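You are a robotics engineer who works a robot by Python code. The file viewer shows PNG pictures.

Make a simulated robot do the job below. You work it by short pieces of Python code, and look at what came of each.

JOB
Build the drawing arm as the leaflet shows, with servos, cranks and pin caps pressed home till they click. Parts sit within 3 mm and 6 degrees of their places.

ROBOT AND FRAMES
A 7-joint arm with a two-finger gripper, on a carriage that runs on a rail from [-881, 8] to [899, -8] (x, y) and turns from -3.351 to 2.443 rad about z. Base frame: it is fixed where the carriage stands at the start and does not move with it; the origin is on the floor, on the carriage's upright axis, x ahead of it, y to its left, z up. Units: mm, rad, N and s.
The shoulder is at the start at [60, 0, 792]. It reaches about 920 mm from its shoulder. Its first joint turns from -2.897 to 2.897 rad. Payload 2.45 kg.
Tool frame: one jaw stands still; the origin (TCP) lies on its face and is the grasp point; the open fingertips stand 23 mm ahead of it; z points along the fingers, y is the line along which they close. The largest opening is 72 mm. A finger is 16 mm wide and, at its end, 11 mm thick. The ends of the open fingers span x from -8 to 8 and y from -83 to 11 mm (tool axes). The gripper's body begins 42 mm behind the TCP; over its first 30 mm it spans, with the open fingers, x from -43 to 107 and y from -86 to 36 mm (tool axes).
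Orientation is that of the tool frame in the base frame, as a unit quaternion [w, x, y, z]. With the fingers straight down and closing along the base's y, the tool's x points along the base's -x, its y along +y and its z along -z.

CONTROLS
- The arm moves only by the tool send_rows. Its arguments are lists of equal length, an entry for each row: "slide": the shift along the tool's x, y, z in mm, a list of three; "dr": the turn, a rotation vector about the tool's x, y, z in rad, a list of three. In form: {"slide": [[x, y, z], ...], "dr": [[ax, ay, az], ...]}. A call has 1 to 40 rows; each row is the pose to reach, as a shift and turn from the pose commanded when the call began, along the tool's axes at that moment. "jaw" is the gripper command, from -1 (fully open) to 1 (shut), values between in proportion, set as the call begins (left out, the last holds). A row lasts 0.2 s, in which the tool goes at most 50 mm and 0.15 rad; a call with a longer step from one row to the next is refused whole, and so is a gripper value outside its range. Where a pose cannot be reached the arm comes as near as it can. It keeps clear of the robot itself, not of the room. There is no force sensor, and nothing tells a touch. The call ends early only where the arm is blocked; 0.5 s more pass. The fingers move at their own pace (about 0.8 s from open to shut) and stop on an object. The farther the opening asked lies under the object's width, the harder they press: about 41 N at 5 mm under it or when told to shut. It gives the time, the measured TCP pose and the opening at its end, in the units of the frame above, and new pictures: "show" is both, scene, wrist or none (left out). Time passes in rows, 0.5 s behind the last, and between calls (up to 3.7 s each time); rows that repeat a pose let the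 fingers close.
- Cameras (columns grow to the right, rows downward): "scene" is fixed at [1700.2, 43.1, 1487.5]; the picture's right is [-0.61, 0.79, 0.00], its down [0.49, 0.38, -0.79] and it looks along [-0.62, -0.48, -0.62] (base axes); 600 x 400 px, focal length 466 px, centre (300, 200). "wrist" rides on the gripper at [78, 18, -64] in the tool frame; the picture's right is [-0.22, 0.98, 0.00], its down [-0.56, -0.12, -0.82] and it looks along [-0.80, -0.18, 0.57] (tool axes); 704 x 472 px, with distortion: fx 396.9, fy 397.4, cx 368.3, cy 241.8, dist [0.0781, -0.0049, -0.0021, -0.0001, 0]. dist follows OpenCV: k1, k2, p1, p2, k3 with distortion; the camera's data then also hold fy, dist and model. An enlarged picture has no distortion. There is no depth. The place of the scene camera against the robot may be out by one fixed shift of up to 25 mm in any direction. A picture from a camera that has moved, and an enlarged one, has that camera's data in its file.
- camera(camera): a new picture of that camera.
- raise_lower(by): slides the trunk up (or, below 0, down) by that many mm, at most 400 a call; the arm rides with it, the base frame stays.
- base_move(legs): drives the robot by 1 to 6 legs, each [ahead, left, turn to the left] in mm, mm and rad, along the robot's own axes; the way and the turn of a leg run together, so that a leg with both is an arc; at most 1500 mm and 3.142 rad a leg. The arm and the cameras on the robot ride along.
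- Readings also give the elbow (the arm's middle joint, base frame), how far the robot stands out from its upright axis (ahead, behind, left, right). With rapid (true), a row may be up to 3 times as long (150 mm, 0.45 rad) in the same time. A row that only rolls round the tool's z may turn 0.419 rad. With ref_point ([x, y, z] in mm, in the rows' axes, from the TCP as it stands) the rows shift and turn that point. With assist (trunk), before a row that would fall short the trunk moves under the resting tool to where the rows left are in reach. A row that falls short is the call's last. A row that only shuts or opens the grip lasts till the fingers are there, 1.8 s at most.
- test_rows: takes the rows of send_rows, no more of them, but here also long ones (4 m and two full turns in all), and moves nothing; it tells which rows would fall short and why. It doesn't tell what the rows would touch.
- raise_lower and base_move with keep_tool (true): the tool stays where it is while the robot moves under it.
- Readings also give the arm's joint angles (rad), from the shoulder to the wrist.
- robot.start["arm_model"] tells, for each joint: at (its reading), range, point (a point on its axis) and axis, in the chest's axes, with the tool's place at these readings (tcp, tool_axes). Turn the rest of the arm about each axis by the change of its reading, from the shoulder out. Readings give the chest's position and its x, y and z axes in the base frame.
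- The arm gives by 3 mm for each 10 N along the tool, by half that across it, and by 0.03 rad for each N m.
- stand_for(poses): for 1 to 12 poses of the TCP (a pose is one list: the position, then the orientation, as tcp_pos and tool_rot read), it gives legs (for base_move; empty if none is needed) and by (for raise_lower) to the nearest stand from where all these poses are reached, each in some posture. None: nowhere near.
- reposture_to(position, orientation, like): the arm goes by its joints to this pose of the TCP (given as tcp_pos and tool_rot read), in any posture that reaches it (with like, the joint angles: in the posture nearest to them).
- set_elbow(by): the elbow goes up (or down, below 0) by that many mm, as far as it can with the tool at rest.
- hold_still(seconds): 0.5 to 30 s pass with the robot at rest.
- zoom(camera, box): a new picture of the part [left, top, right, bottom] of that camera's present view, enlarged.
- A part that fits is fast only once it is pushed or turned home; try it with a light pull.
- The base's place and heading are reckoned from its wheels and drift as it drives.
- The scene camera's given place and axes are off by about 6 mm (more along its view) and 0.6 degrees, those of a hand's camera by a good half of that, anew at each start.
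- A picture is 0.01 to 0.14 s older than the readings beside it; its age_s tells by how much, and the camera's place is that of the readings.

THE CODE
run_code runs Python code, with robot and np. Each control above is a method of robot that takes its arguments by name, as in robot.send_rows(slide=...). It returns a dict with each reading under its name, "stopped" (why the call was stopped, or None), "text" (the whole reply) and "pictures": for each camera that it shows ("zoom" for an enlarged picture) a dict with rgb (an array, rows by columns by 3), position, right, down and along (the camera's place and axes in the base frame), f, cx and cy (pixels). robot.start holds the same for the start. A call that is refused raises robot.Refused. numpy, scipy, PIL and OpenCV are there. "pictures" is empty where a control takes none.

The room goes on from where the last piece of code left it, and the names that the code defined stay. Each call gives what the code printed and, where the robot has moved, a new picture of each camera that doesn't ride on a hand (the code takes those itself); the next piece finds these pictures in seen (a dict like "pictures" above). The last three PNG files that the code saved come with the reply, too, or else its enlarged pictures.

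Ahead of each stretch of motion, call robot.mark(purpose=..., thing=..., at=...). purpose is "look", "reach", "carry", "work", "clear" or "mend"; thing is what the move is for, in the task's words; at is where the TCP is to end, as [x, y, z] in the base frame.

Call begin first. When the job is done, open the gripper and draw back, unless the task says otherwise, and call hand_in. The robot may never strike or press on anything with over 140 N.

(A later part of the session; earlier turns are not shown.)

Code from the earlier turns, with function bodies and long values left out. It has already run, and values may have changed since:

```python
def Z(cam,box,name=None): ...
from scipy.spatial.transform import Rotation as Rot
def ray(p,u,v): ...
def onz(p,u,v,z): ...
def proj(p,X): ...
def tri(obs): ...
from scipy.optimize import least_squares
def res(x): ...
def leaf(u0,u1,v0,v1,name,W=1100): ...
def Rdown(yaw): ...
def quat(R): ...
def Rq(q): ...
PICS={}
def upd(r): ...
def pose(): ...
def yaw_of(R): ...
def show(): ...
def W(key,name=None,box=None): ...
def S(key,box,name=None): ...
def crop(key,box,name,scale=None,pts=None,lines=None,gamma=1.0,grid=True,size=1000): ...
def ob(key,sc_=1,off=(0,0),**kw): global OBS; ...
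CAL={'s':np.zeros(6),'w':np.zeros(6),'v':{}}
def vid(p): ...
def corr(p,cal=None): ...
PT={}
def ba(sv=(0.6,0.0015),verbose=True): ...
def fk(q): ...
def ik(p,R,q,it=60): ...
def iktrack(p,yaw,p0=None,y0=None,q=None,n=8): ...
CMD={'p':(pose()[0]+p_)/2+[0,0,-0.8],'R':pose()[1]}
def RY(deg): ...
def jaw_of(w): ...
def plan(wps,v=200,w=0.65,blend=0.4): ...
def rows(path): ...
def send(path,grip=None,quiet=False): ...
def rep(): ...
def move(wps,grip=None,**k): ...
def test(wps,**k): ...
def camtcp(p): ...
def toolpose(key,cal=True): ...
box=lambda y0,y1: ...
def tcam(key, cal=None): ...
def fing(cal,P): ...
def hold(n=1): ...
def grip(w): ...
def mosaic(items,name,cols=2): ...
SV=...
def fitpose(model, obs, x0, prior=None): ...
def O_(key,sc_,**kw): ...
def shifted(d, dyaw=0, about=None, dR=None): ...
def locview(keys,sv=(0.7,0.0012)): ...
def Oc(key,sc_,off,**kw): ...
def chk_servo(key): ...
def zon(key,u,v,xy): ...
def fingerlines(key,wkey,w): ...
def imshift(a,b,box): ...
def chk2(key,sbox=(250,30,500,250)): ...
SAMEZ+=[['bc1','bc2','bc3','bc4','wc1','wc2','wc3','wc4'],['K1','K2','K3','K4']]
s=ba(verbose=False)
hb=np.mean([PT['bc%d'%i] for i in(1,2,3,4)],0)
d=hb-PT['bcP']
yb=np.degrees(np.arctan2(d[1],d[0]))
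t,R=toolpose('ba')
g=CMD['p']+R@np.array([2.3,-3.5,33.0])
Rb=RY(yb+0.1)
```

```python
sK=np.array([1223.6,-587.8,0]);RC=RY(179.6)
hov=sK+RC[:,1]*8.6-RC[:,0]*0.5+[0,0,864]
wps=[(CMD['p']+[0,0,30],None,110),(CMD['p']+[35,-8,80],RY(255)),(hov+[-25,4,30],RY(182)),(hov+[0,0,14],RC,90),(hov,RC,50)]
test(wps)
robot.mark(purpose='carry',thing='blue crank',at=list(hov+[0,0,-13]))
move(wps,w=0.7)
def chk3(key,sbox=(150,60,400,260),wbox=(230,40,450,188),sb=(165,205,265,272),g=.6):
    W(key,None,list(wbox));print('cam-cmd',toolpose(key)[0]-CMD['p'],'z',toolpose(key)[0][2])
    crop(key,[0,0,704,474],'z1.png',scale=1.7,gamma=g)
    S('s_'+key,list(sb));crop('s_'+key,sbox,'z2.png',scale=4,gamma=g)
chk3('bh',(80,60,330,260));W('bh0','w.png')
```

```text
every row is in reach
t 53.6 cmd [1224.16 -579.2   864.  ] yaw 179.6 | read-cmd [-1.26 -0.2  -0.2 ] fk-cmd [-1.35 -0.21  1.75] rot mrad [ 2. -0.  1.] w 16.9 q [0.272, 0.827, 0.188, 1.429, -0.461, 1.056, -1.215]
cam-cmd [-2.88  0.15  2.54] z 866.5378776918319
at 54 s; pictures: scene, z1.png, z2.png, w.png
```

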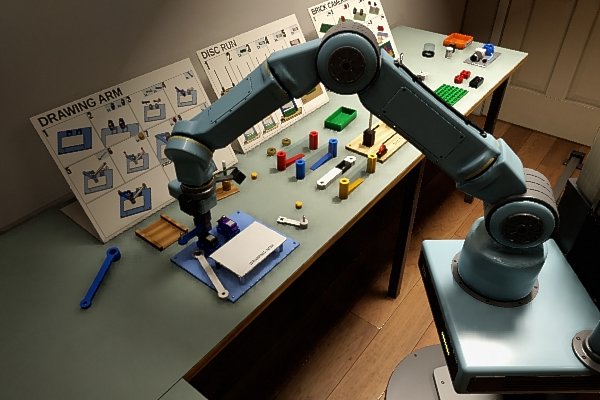

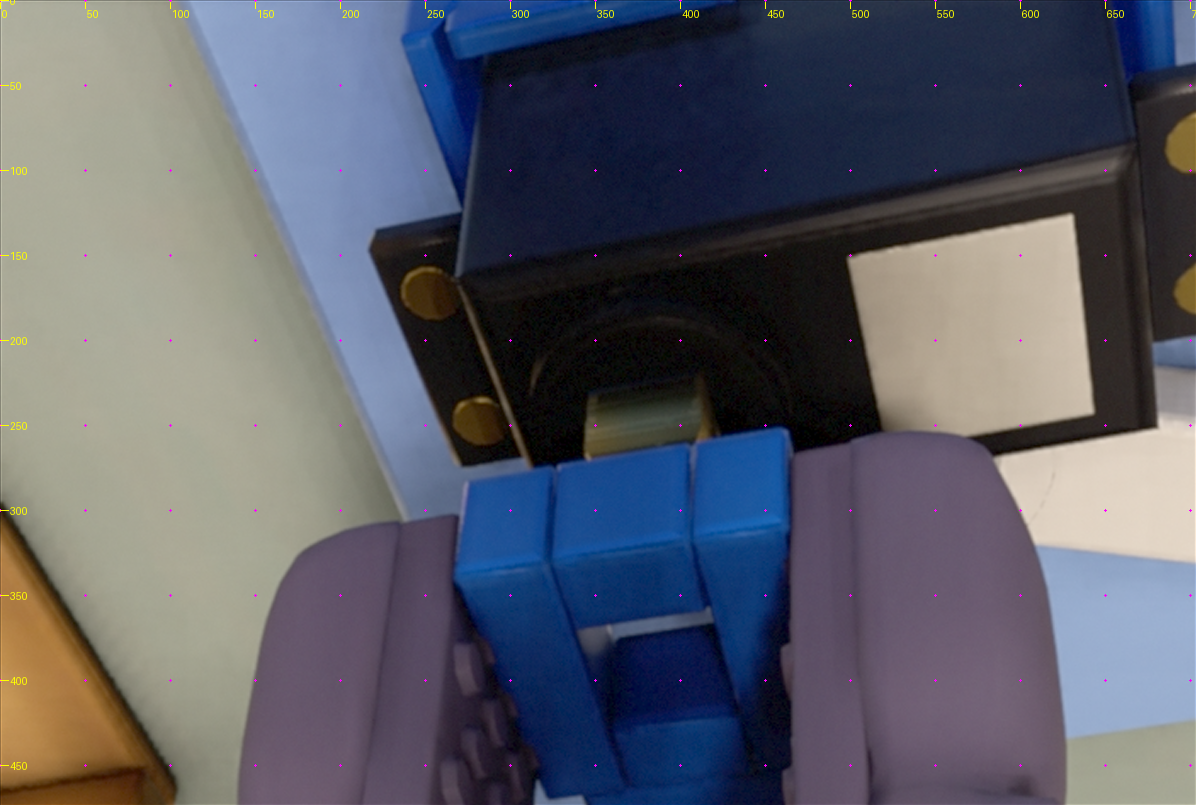

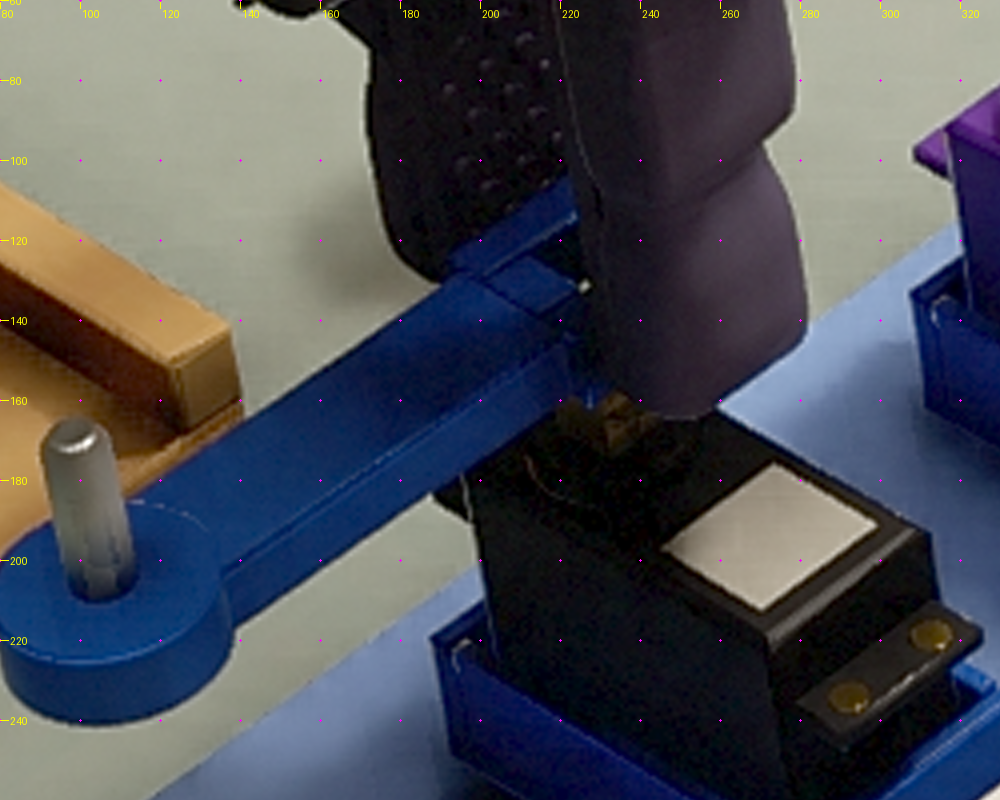

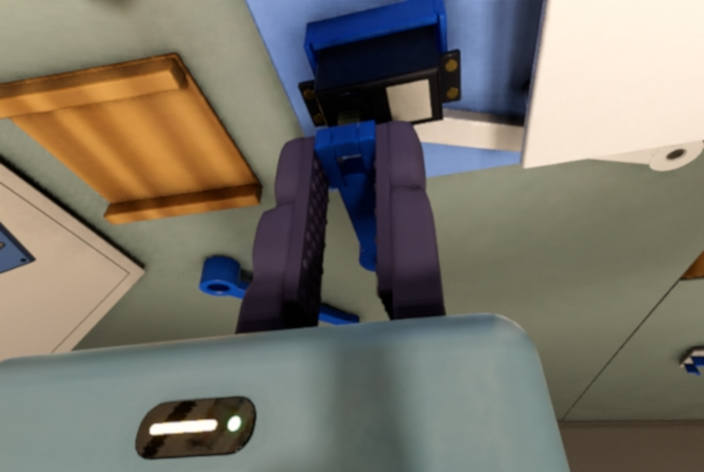

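```python
def servo_pose(pref):
    P=np.array([PT[pref+str(i)] for i in(1,2,3,4)]);c=P.mean(0);R=Rot.from_rotvec([0,0,np.radians(-90.5)]).as_matrix();return c-R@np.array([-9.52,0,34.85]),R
tK,RK=servo_pose('K');print(tK,tK+RK@[10,0,45.4])
for i in (1,2,3,4): PT['Ke%d'%i]=tK+RK@np.array(SV['e%d'%i])
ob('bh',1.7,K1=(847,255),K4=(1074,213),K3=(1096,414),Ke1=(431,293),Ke2=(479,420));locview(['bh'])
CR=dict(t1=[-8.85,-8.85,7.2],t2=[-8.85,8.85,7.2],t3=[8.85,8.85,7.2],t4=[8.85,-8.85,7.2],b1=[-8.85,-8.85,0],b2=[-8.85,8.85,0],b3=[8.85,8.85,0],b4=[8.85,-8.85,0],h1=[-3.75,-3.75,7.2],h2=[-3.75,3.75,7.2],h3=[3.75,3.75,7.2],h4=[3.75,-3.75,7.2],pb=[54.9,0,24.6],pw=[54.9,0,32.5])
oc=O_('bh',1.7,t1=(454,578),t2=(788,523),b1=(465,483),b2=(786,428),t4=(548,797),h1=(577,629),h2=(712,607),h4=(612,729),h3=(738,712))
t,R=fitpose(CR,oc+Oc('s_bh',4,(80,60),pb=(74,434),t4=(446,267)),[1223,-588,840,0,0,0])
def shaft_lines(key,c,z0=826.6,z1=834.7,a=3.5,b=2.2):
    sq=lambda h,z:np.array([[c[0],c[1],z]])+np.array([[h,h,0],[h,-h,0],[-h,-h,0],[-h,h,0],[h,h,0]])@Rot.from_rotvec([0,0,np.radians(-.5)]).as_matrix().T
    return [proj(corr(key),sq(a,z0)),proj(corr(key),sq(a,z1-3)),proj(corr(key),sq(b,z1))]
cS=tK+RK@[10,0,0]
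crop('phb',[200,200,380,360],'z1.png',lines=shaft_lines('phb',cS),gamma=.7,size=700);crop('s_p1',[200,130,270,190],'z2.png',lines=shaft_lines('s_p1',cS),gamma=.7,size=700)
crop('bh',[300,180,480,320],'z3.png',lines=shaft_lines('bh',cS),gamma=.5,size=700)
```

```text
[1223.61 -577.65  789.35] [1223.52 -587.65  834.75]
view corr [ 1.14 -0.35  0.06  0.09 -0.32 -0.14] res [-0.07  0.2  -0.06  0.05 -0.06  0.01  0.06 -0.1   0.11 -0.11]
pos [1223.82 -587.29  840.65] yaw -0.61 tilt deg [0.37 0.15] res [ 0.26 -0.13 -0.22 -0.01  0.23  0.14 -0.16  0.24  0.23 -0.11 -0.01  0.07 -0.11  0.14  0.   -0.27  0.06 -0.37 -0.02  0.02 -0.24 -0.36  0.03  0.01]
at 54 s; pictures: z1.png, z2.png, z3.png
```

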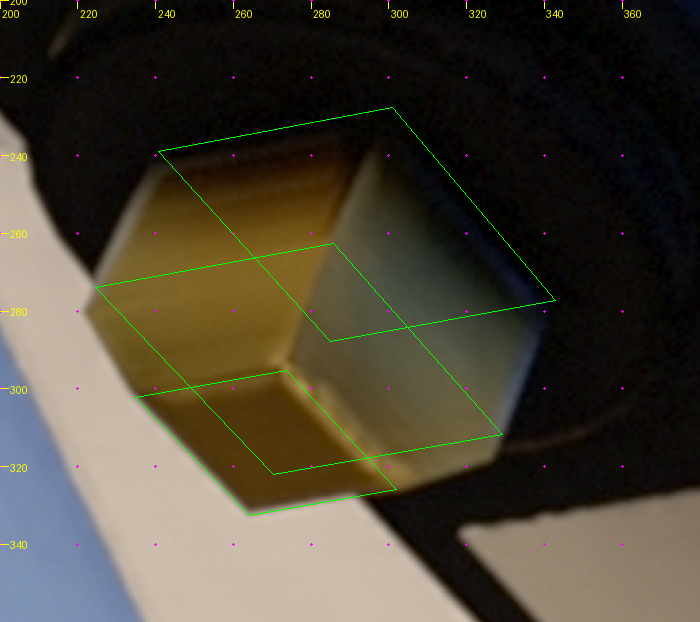

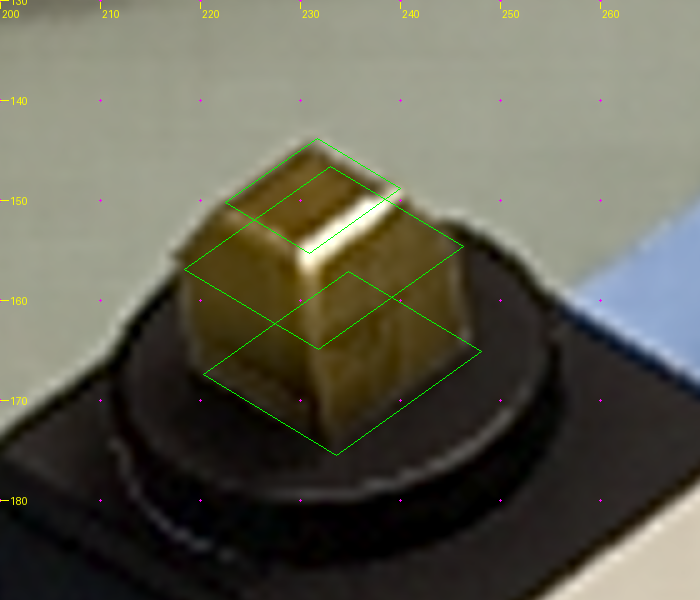

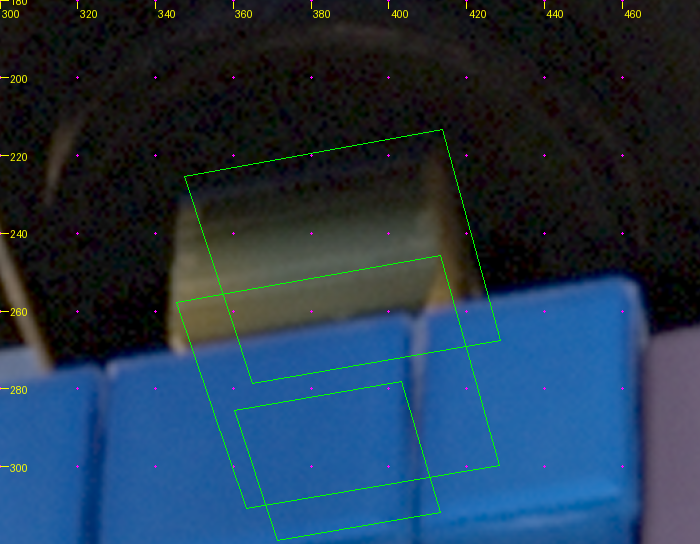

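```python
P,Rr=shifted([-0.2,-0.4,0],0.1,t)
robot.mark(purpose='work',thing='blue crank',at=[P[0],P[1],851])
move([(P+[0,0,-3],Rr,15),(P+[0,0,-23.5],Rr,16)],blend=0.2)
chk3('bi',(60,80,310,280))
```

```text
t 55.6 cmd [1223.95 -579.6   840.5 ] yaw 179.7 | read-cmd [-0.55 -0.3  10.9 ] fk-cmd [-0.25 -0.55  9.87] rot mrad [-4. -2. -3.] w 16.9 q [0.271, 0.85, 0.187, 1.435, -0.456, 1.018, -1.197]
cam-cmd [-1.23 -0.07 12.65] z 853.149046705661
at 56 s; pictures: scene, z1.png, z2.png
```

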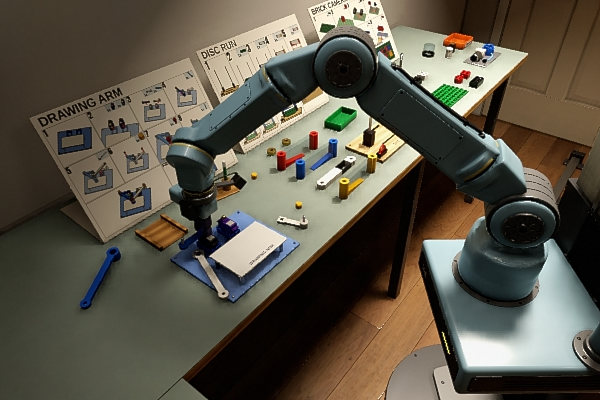

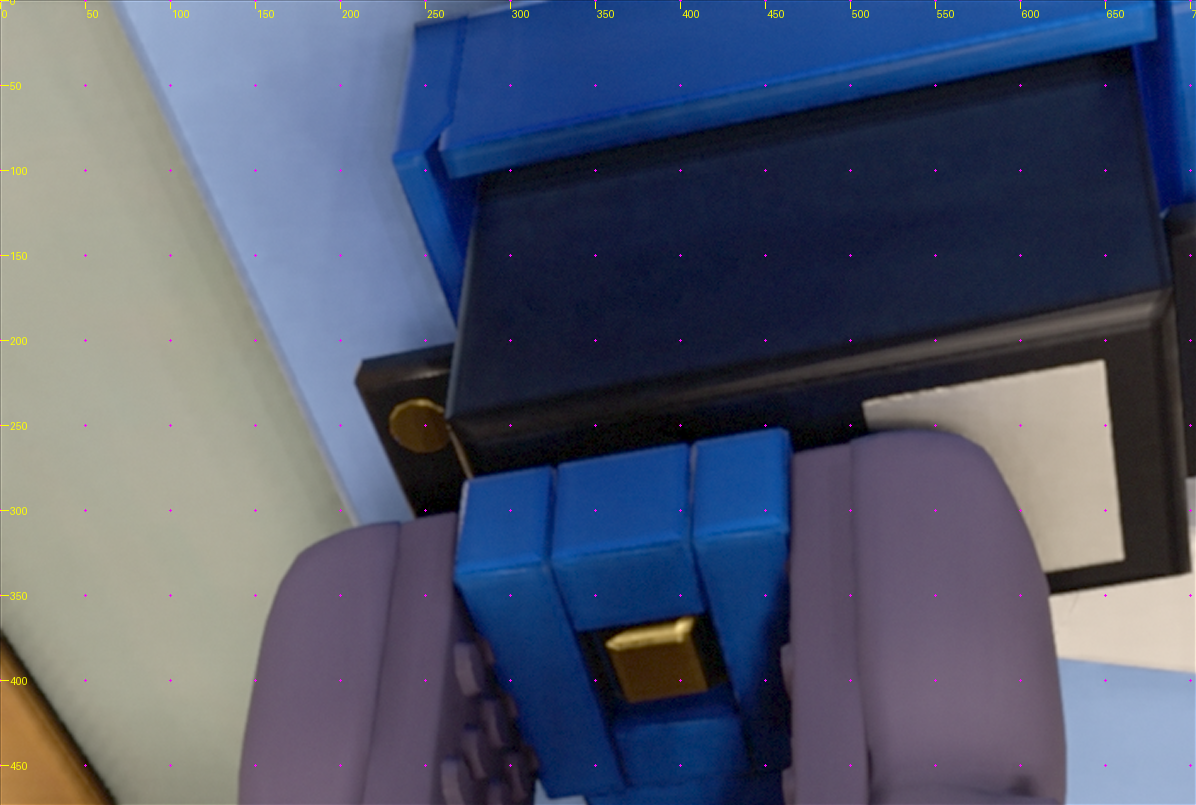

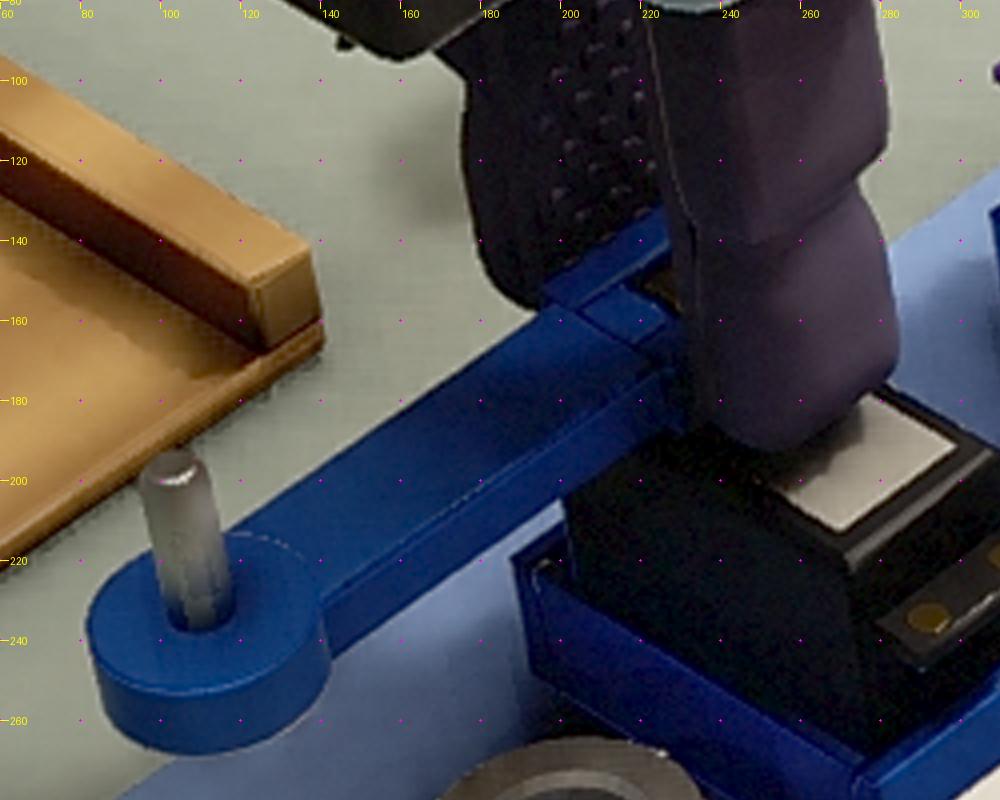

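```python
P=CMD['p'].copy();P[2]=852.7
move([(P+[0,0,-3],None,30),(P,None,8)],blend=0.2)
chk3('bj',(60,80,310,280));print(imshift('s_bi','s_bj',(90,185,125,245)),imshift('bi','bj',(230,60,650,230)))
```

```text
t 56.8 cmd [1223.95 -579.6   852.7 ] yaw 179.7 | read-cmd [-1.15  0.2   1.1 ] fk-cmd [-0.96 -0.48  1.13] rot mrad [ 2.  2. -1.] w 16.9 q [0.272, 0.846, 0.187, 1.431, -0.457, 1.033, -1.206]
cam-cmd [-1.22 -0.58  1.41] z 854.1090513439167
(array([-0.69, -2.72], dtype=float32), 0.89) (array([ 0.85, -0.66], dtype=float32), 0.977)
at 57 s; pictures: scene, z1.png, z2.png
```

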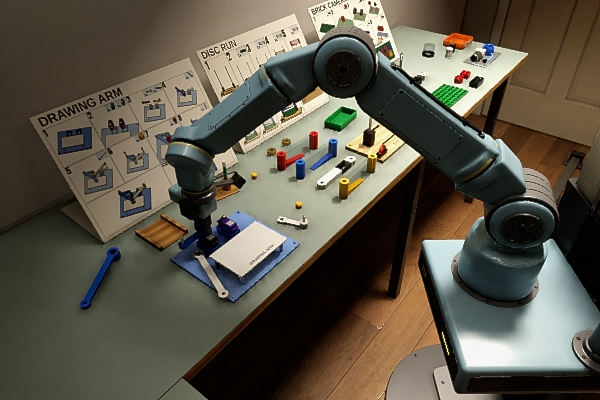

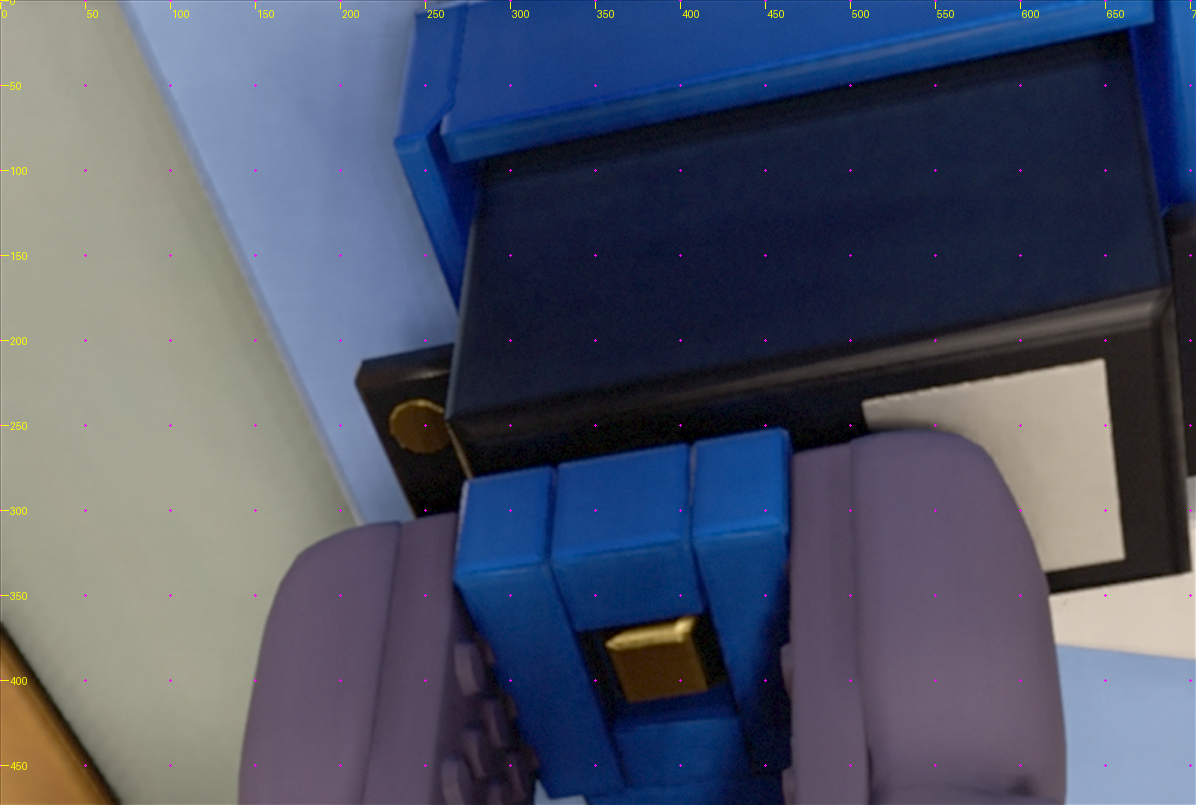

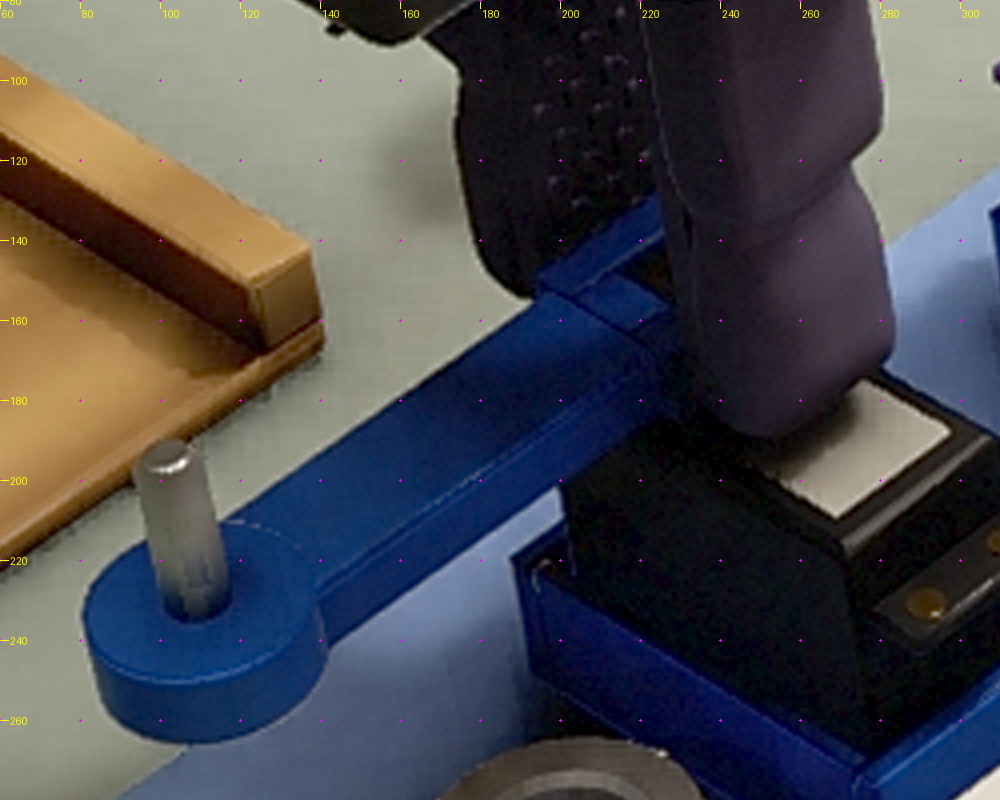

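```python
print('servo',imshift('s_bi','s_bj',(280,205,325,240)),imshift('s_p1','s_bi',(280,205,325,240)))
robot.mark(purpose='mend',thing='black servo',at=[1224,-579.6,868])
move([(CMD['p']+[0,0,2.0],None,6)],blend=0.2)
chk3('bk',(60,80,330,280));print('pin',imshift('s_bj','s_bk',(90,182,125,242)),'servo',imshift('s_bj','s_bk',(280,203,325,238)))
```

```text
servo (array([-1.26, -3.33], dtype=float32), 0.87) (array([0.04, 0.09], dtype=float32), 0.964)
t 57.6 cmd [1223.95 -579.6   854.7 ] yaw 179.7 | read-cmd [-1.25 -0.8   0.8 ] fk-cmd [-1.66 -0.57  0.97] rot mrad [ 2. -2. -1.] w 16.9 q [0.274, 0.843, 0.188, 1.431, -0.457, 1.037, -1.21]
cam-cmd [-2.58  0.2   1.87] z 856.5721307654575
pin (array([-0.62, -5.79], dtype=float32), 0.812) servo (array([-1.14, -5.13], dtype=float32), 0.879)
at 58 s; pictures: scene, z1.png, z2.png
```

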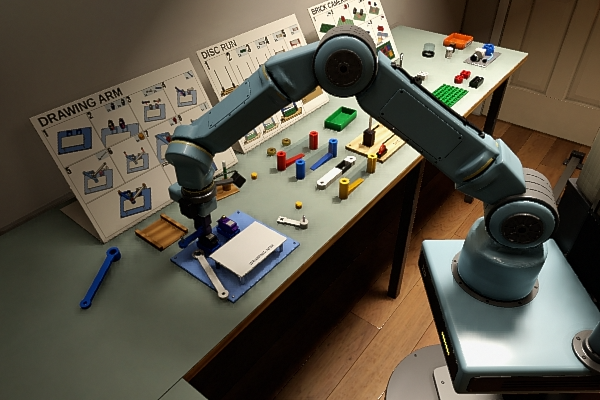

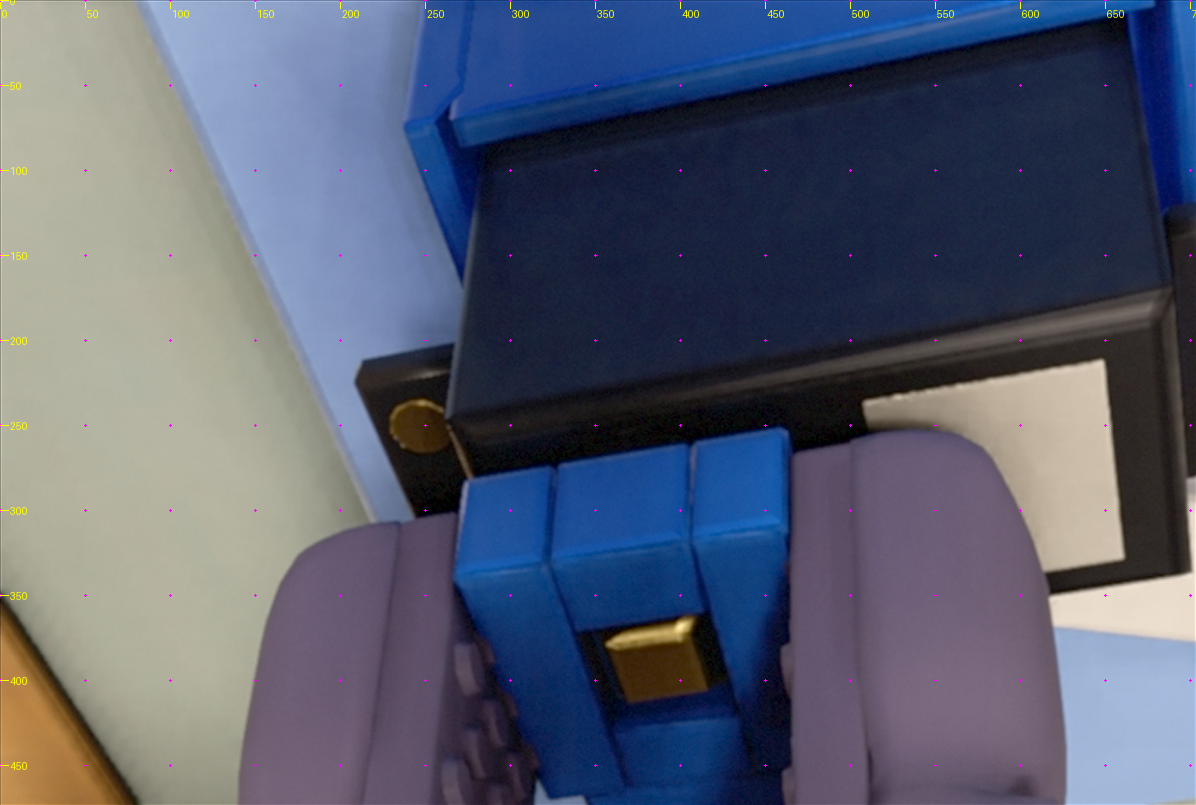

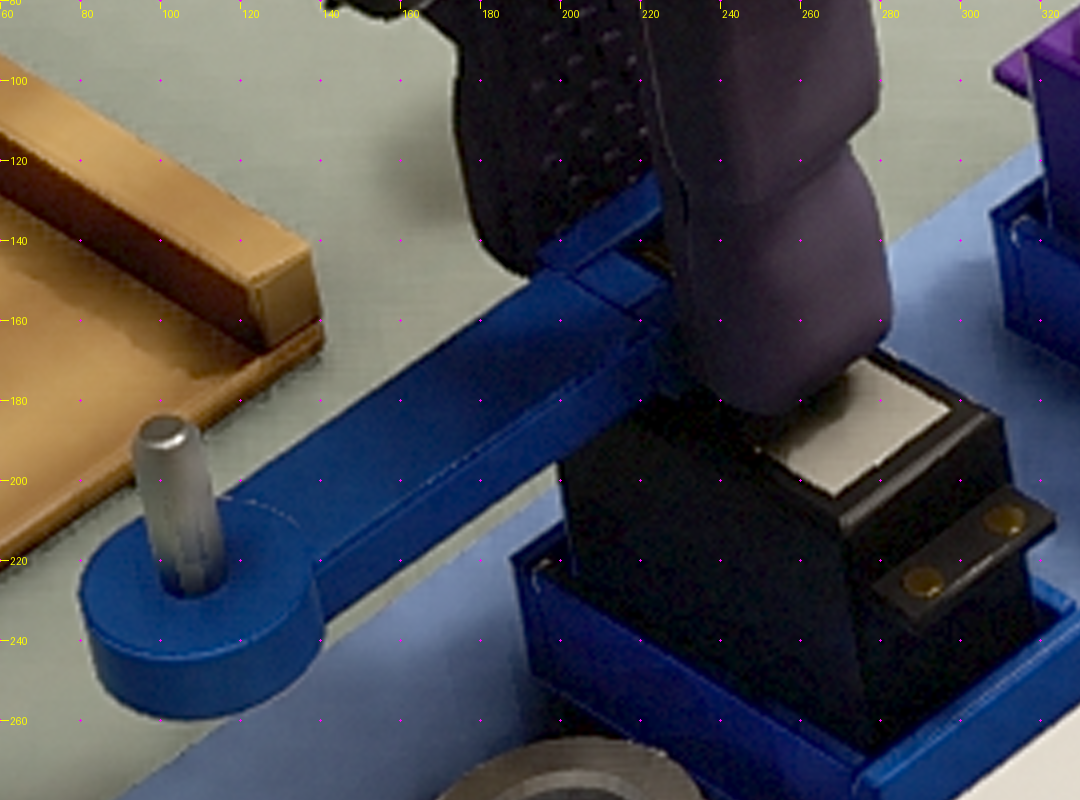

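```python
move([(CMD['p']+[0,0,11],None,30)],blend=0.2)
chk3('bl',(60,50,340,280))
```

```text
t 58.5 cmd [1223.95 -579.6   865.7 ] yaw 179.7 | read-cmd [-0.85 -0.9   1.7 ] fk-cmd [-1.9  -1.5   1.97] rot mrad [ 2.  2. -1.] w 16.9 q [0.274, 0.827, 0.188, 1.422, -0.463, 1.065, -1.22]
cam-cmd [-1.38  1.3   1.06] z 866.7586345665085
at 59 s; pictures: scene, z1.png, z2.png
```

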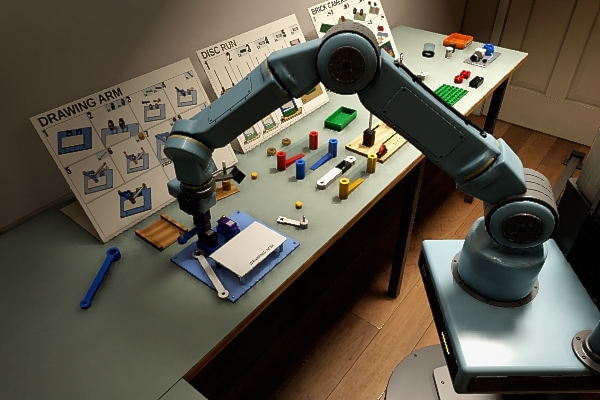

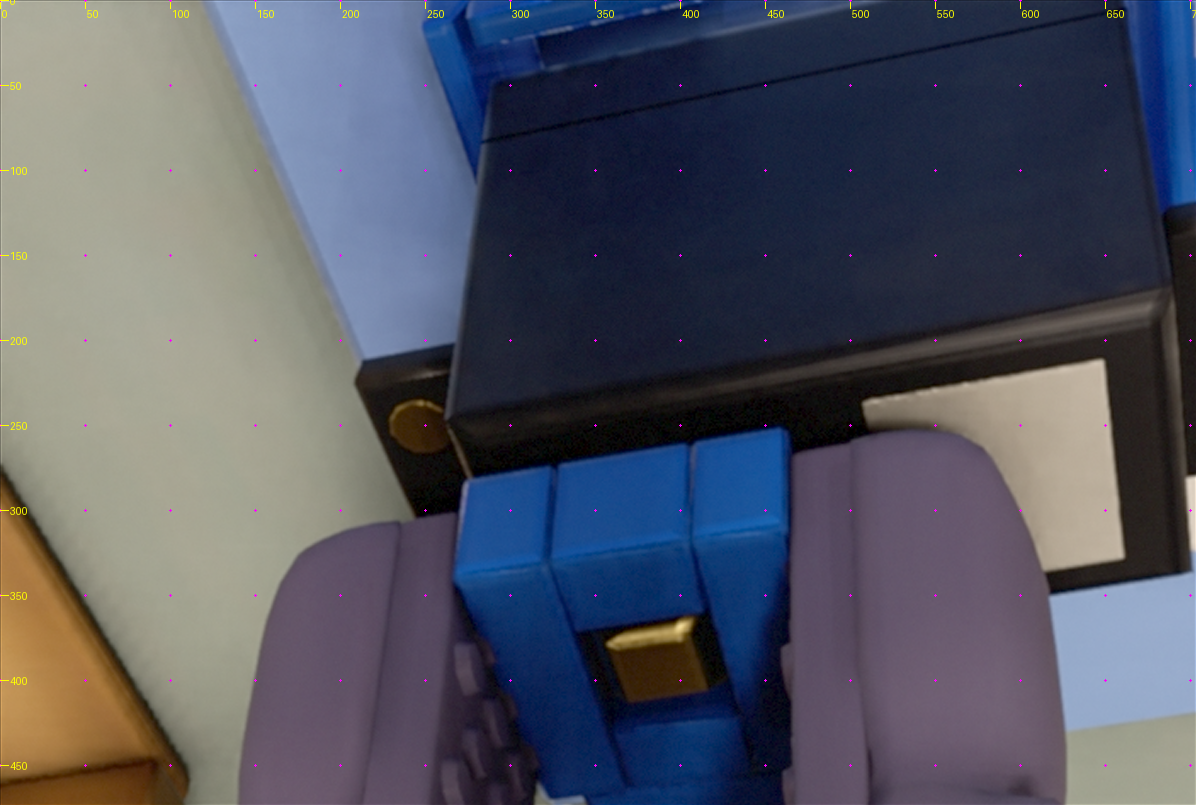

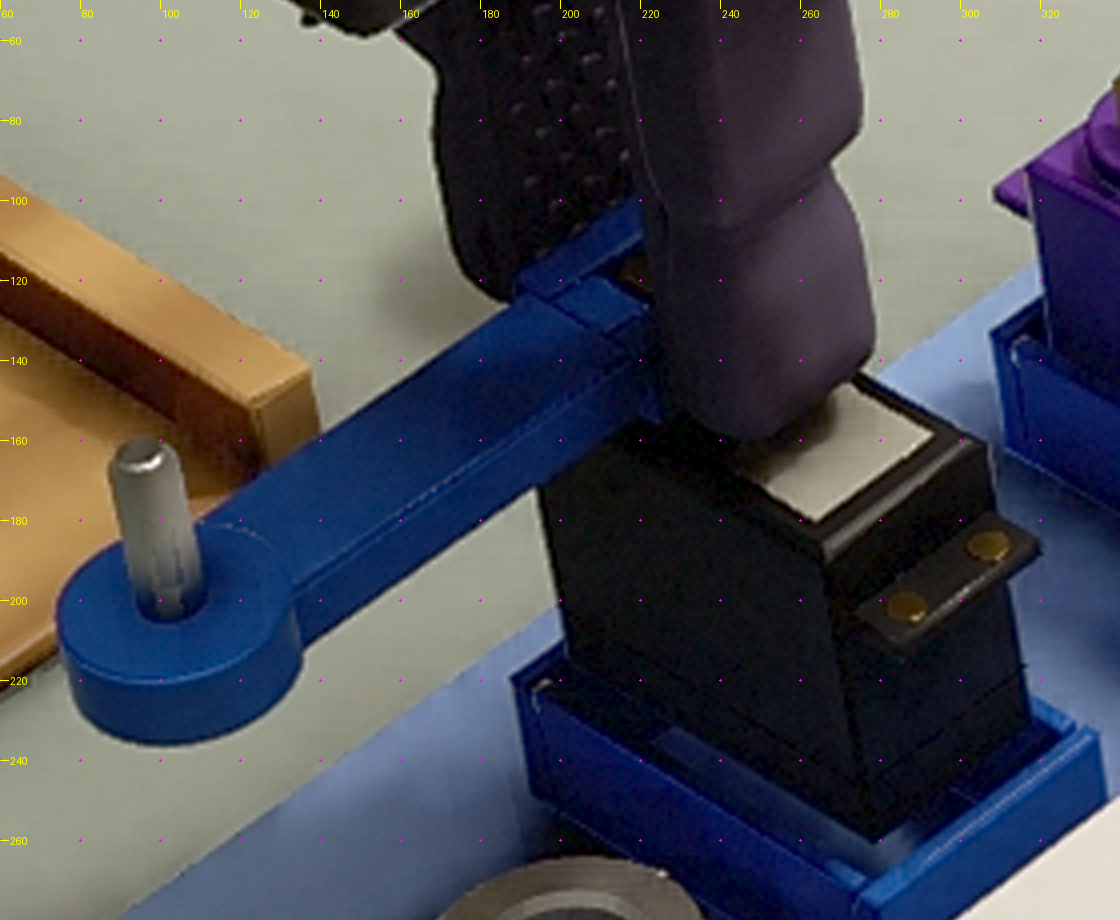

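```python
def rigid_motion(sc_pts,w_pts,center,wkey0,wkey1,rp=30):
    # sc_pts: (X seated, key0, uv0, key1, uv1) moving points in the scene camera; w_pts: (X static, uv0, uv1) in the riding camera
    c0=corr(wkey0)
    def f(x):
        Q=Rot.from_rotvec(x[3:]).as_matrix();r=[]
        for X,k0,u0,k1,u1 in sc_pts:
            X=np.array(X);Y=center+Q@(X-center)+x[:3];c=corr(k1)
            r.append(((proj(c,Y)-proj(corr(k0),X))-(np.array(u1)-u0))*((X-c['position'])@c['along'])/c['f'])
        for X,u0,u1 in w_pts:
            X=np.array(X);Y=center+Q.T@(X-x[:3]-center)
            r.append(((proj(c0,Y)-proj(c0,X))-(np.array(u1)-u0))*((X-c0['position'])@c0['along'])/c0['f'])
        r.append(x[3:]*rp);return np.concatenate(r)
    s=least_squares(f,np.zeros(6));print('shift',s.x[:3],'rot mrad',s.x[3:]*1e3,'res',s.fun);return s.x
A=lambda u,v,o,s=4:np.array([u/s+o[0],v/s+o[1]])
pinK=np.array([1223.55+54.9,-587.75-0.5,827.2+24.6])
o0,o1=(60,80),(60,50)
x=rigid_motion([(pinK,'s_bi',A(173,461,o0),'s_bl',A(142,455,o1)),(PT['Ke3'],'s_bi',A(929,619,o0),'s_bl',A(907,606,o1)),(PT['K4'],'s_bi',A(955,446,o0),'s_bl',A(934,434,o1)),(PT['K3'],'s_bi',A(841,531,o0),'s_bl',A(818,521,o1))],
 [(PT['L4'],np.array([392,155])/1.7,np.array([423,25])/1.7),(PT['L4']+[2.5,3.5,0],np.array([449,177])/1.7,np.array([473,46])/1.7)],np.array([1223.6,-577.7,800]),'bi','bl',rp=10)
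```

```text
shift [-0.5  -0.32 15.17] rot mrad [ 8.18 11.43  5.27] res [-0.08 -0.05  0.16  0.17 -0.09 -0.02  0.05 -0.08 -0.05 -0.04  0.08  0.02  0.08  0.11  0.05]
at 59 s; pictures: none, as the robot has not moved
```

```python
P,Rr=shifted([0.4,0.3,0],about=[1223.1,-578,815],dR=Rot.from_rotvec([-.006,-.007,-.003]).as_matrix())
robot.mark(purpose='work',thing='black servo',at=[P[0],P[1],851])
Pz=lambda z:np.array([P[0],P[1],z])
move([(Pz(863),Rr,15),(Pz(841),Rr,20)],blend=0.2)
chk3('bm',(60,80,330,280));print('pin',imshift('s_bi','s_bm',(90,185,125,245)),'servo',imshift('s_bi','s_bm',(280,205,325,240)))
```

```text
t 60.4 cmd [1223.99 -579.    841.  ] yaw 179.5 | read-cmd [-0.49  0.   11.2 ] fk-cmd [-0.7  -0.99  9.57] rot mrad [-8.  3. -8.] w 16.9 q [0.271, 0.845, 0.185, 1.445, -0.45, 1.0, -1.183]
cam-cmd [-0.54  0.51 10.87] z 851.8716175079308
pin (array([ 0.12, -0.01], dtype=float32), 0.986) servo (array([0.29, 1.12], dtype=float32), 0.938)
at 60 s; pictures: scene, z1.png, z2.png
```

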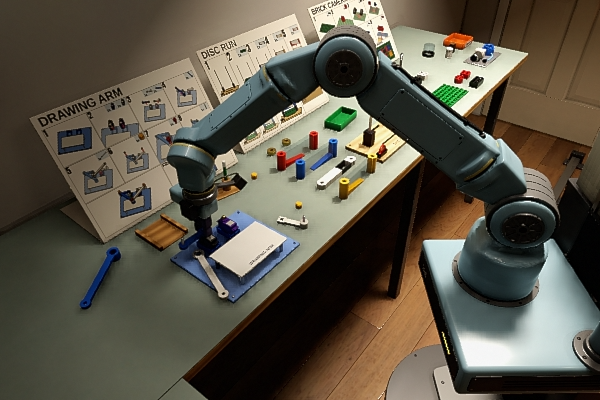

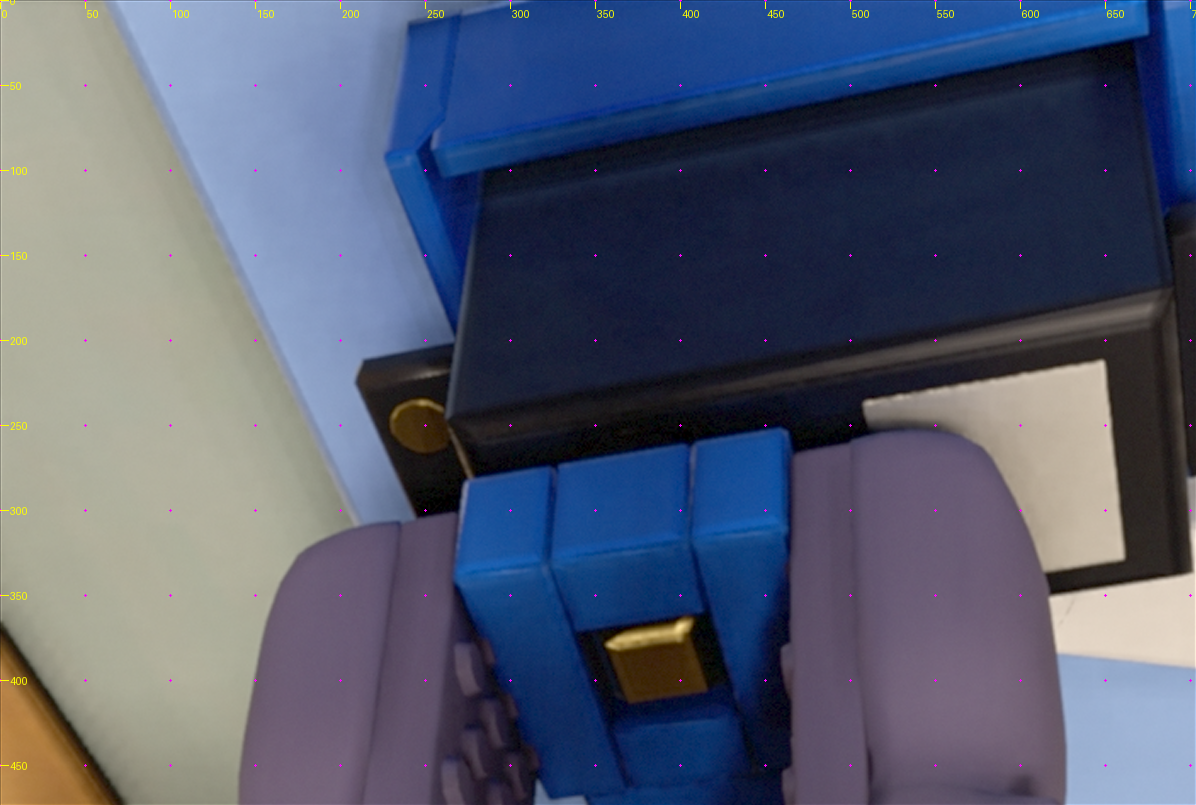

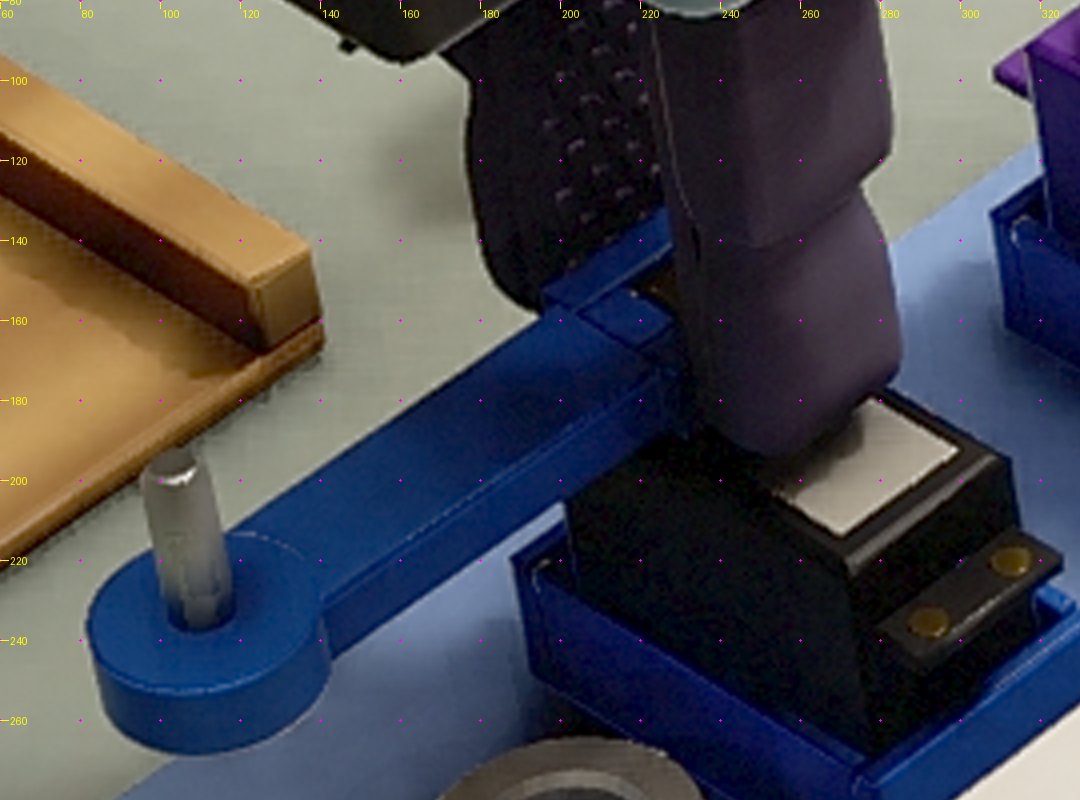

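```python
move([(Pz(848.5),None,25),(Pz(851.6),None,6)],blend=0.2)
chk3('bn',(60,80,330,280));print('pin',imshift('s_bm','s_bn',(90,185,125,245)),'servo',imshift('s_bm','s_bn',(280,205,325,240)),'vs first seat',imshift('s_bi','s_bn',(280,205,325,240)))
```

```text
t 61.7 cmd [1223.99 -579.    851.6 ] yaw 179.5 | read-cmd [-0.29 -0.3   0.9 ] fk-cmd [-1.16 -0.42  0.69] rot mrad [ 0.  3. -6.] w 16.9 q [0.271, 0.843, 0.185, 1.443, -0.452, 1.011, -1.189]
cam-cmd [-2.12  0.45  0.24] z 851.8358502725448
pin (array([-0.76, -0.01], dtype=float32), 0.975) servo (array([ 0.05, -0.78], dtype=float32), 0.951) vs first seat (array([0.39, 0.42], dtype=float32), 0.912)
at 62 s; pictures: scene, z1.png, z2.png
```

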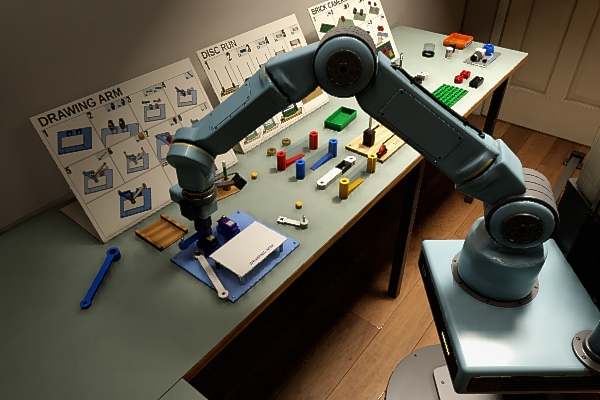

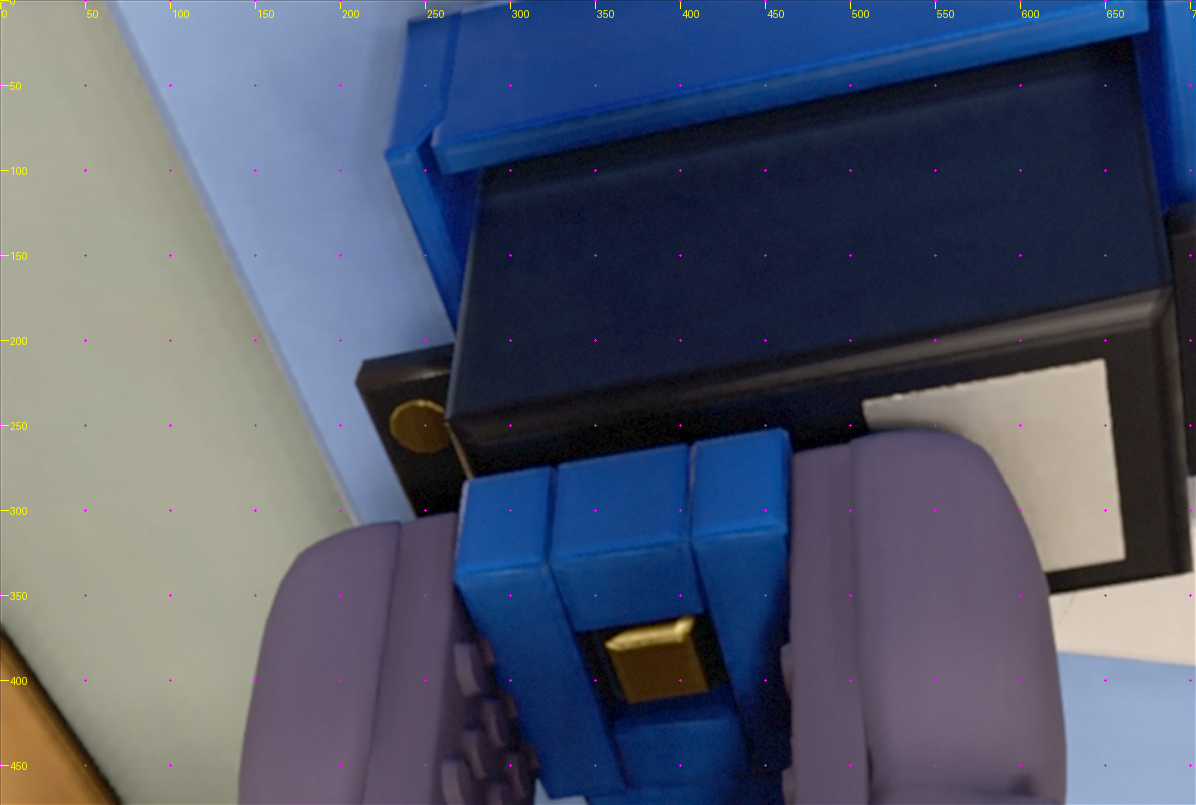

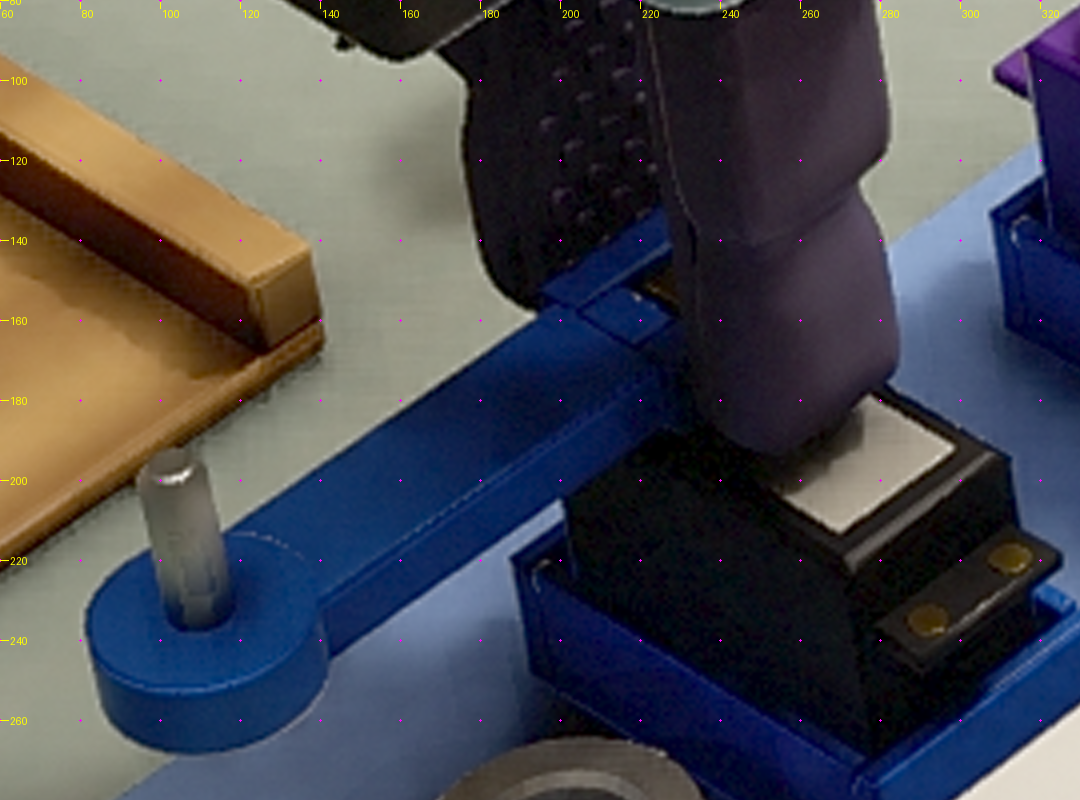

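```python
robot.mark(purpose='mend',thing='black servo',at=[P[0],P[1],877])
P,Rr=shifted([0,-0.4,0],about=[1223.5,-587.7,815],dR=Rot.from_rotvec([.001,0,.005]).as_matrix())
move([(Pz(877),Rr,45)],blend=0.2)
robot.mark(purpose='work',thing='black servo',at=[P[0],P[1],851])
move([(Pz(864),Rr,40),(Pz(838.5),Rr,20)],blend=0.2)
chk3('bo',(60,80,330,280));print('pin',imshift('s_bi','s_bo',(90,185,125,245)),'servo',imshift('s_bi','s_bo',(280,205,325,240)),'pocket in hand view',imshift('bi','bo',(215,20,300,115)))
```

```text
t 63.1 cmd [1223.94 -579.44  877.  ] yaw 179.8 | read-cmd [-0.74 -0.56  1.  ] fk-cmd [-1.76 -0.02  0.63] rot mrad [ 3. -1. -7.] w 16.9 q [0.279, 0.808, 0.194, 1.428, -0.457, 1.072, -1.225]
t 65.2 cmd [1223.94 -579.44  838.5 ] yaw 179.8 | read-cmd [-0.24  0.64 13.3 ] fk-cmd [-0.15 -0.69 12.38] rot mrad [-5. -1. -7.] w 16.9 q [0.272, 0.846, 0.187, 1.442, -0.45, 1.004, -1.19]
cam-cmd [-1.58  0.96 14.88] z 853.3849518905421
pin (array([ 0.29, -0.08], dtype=float32), 0.973) servo (array([-0.09,  0.73], dtype=float32), 0.93) pocket in hand view (array([-2.1 , -1.65], dtype=float32), 0.996)
at 65 s; pictures: scene, z1.png, z2.png
```

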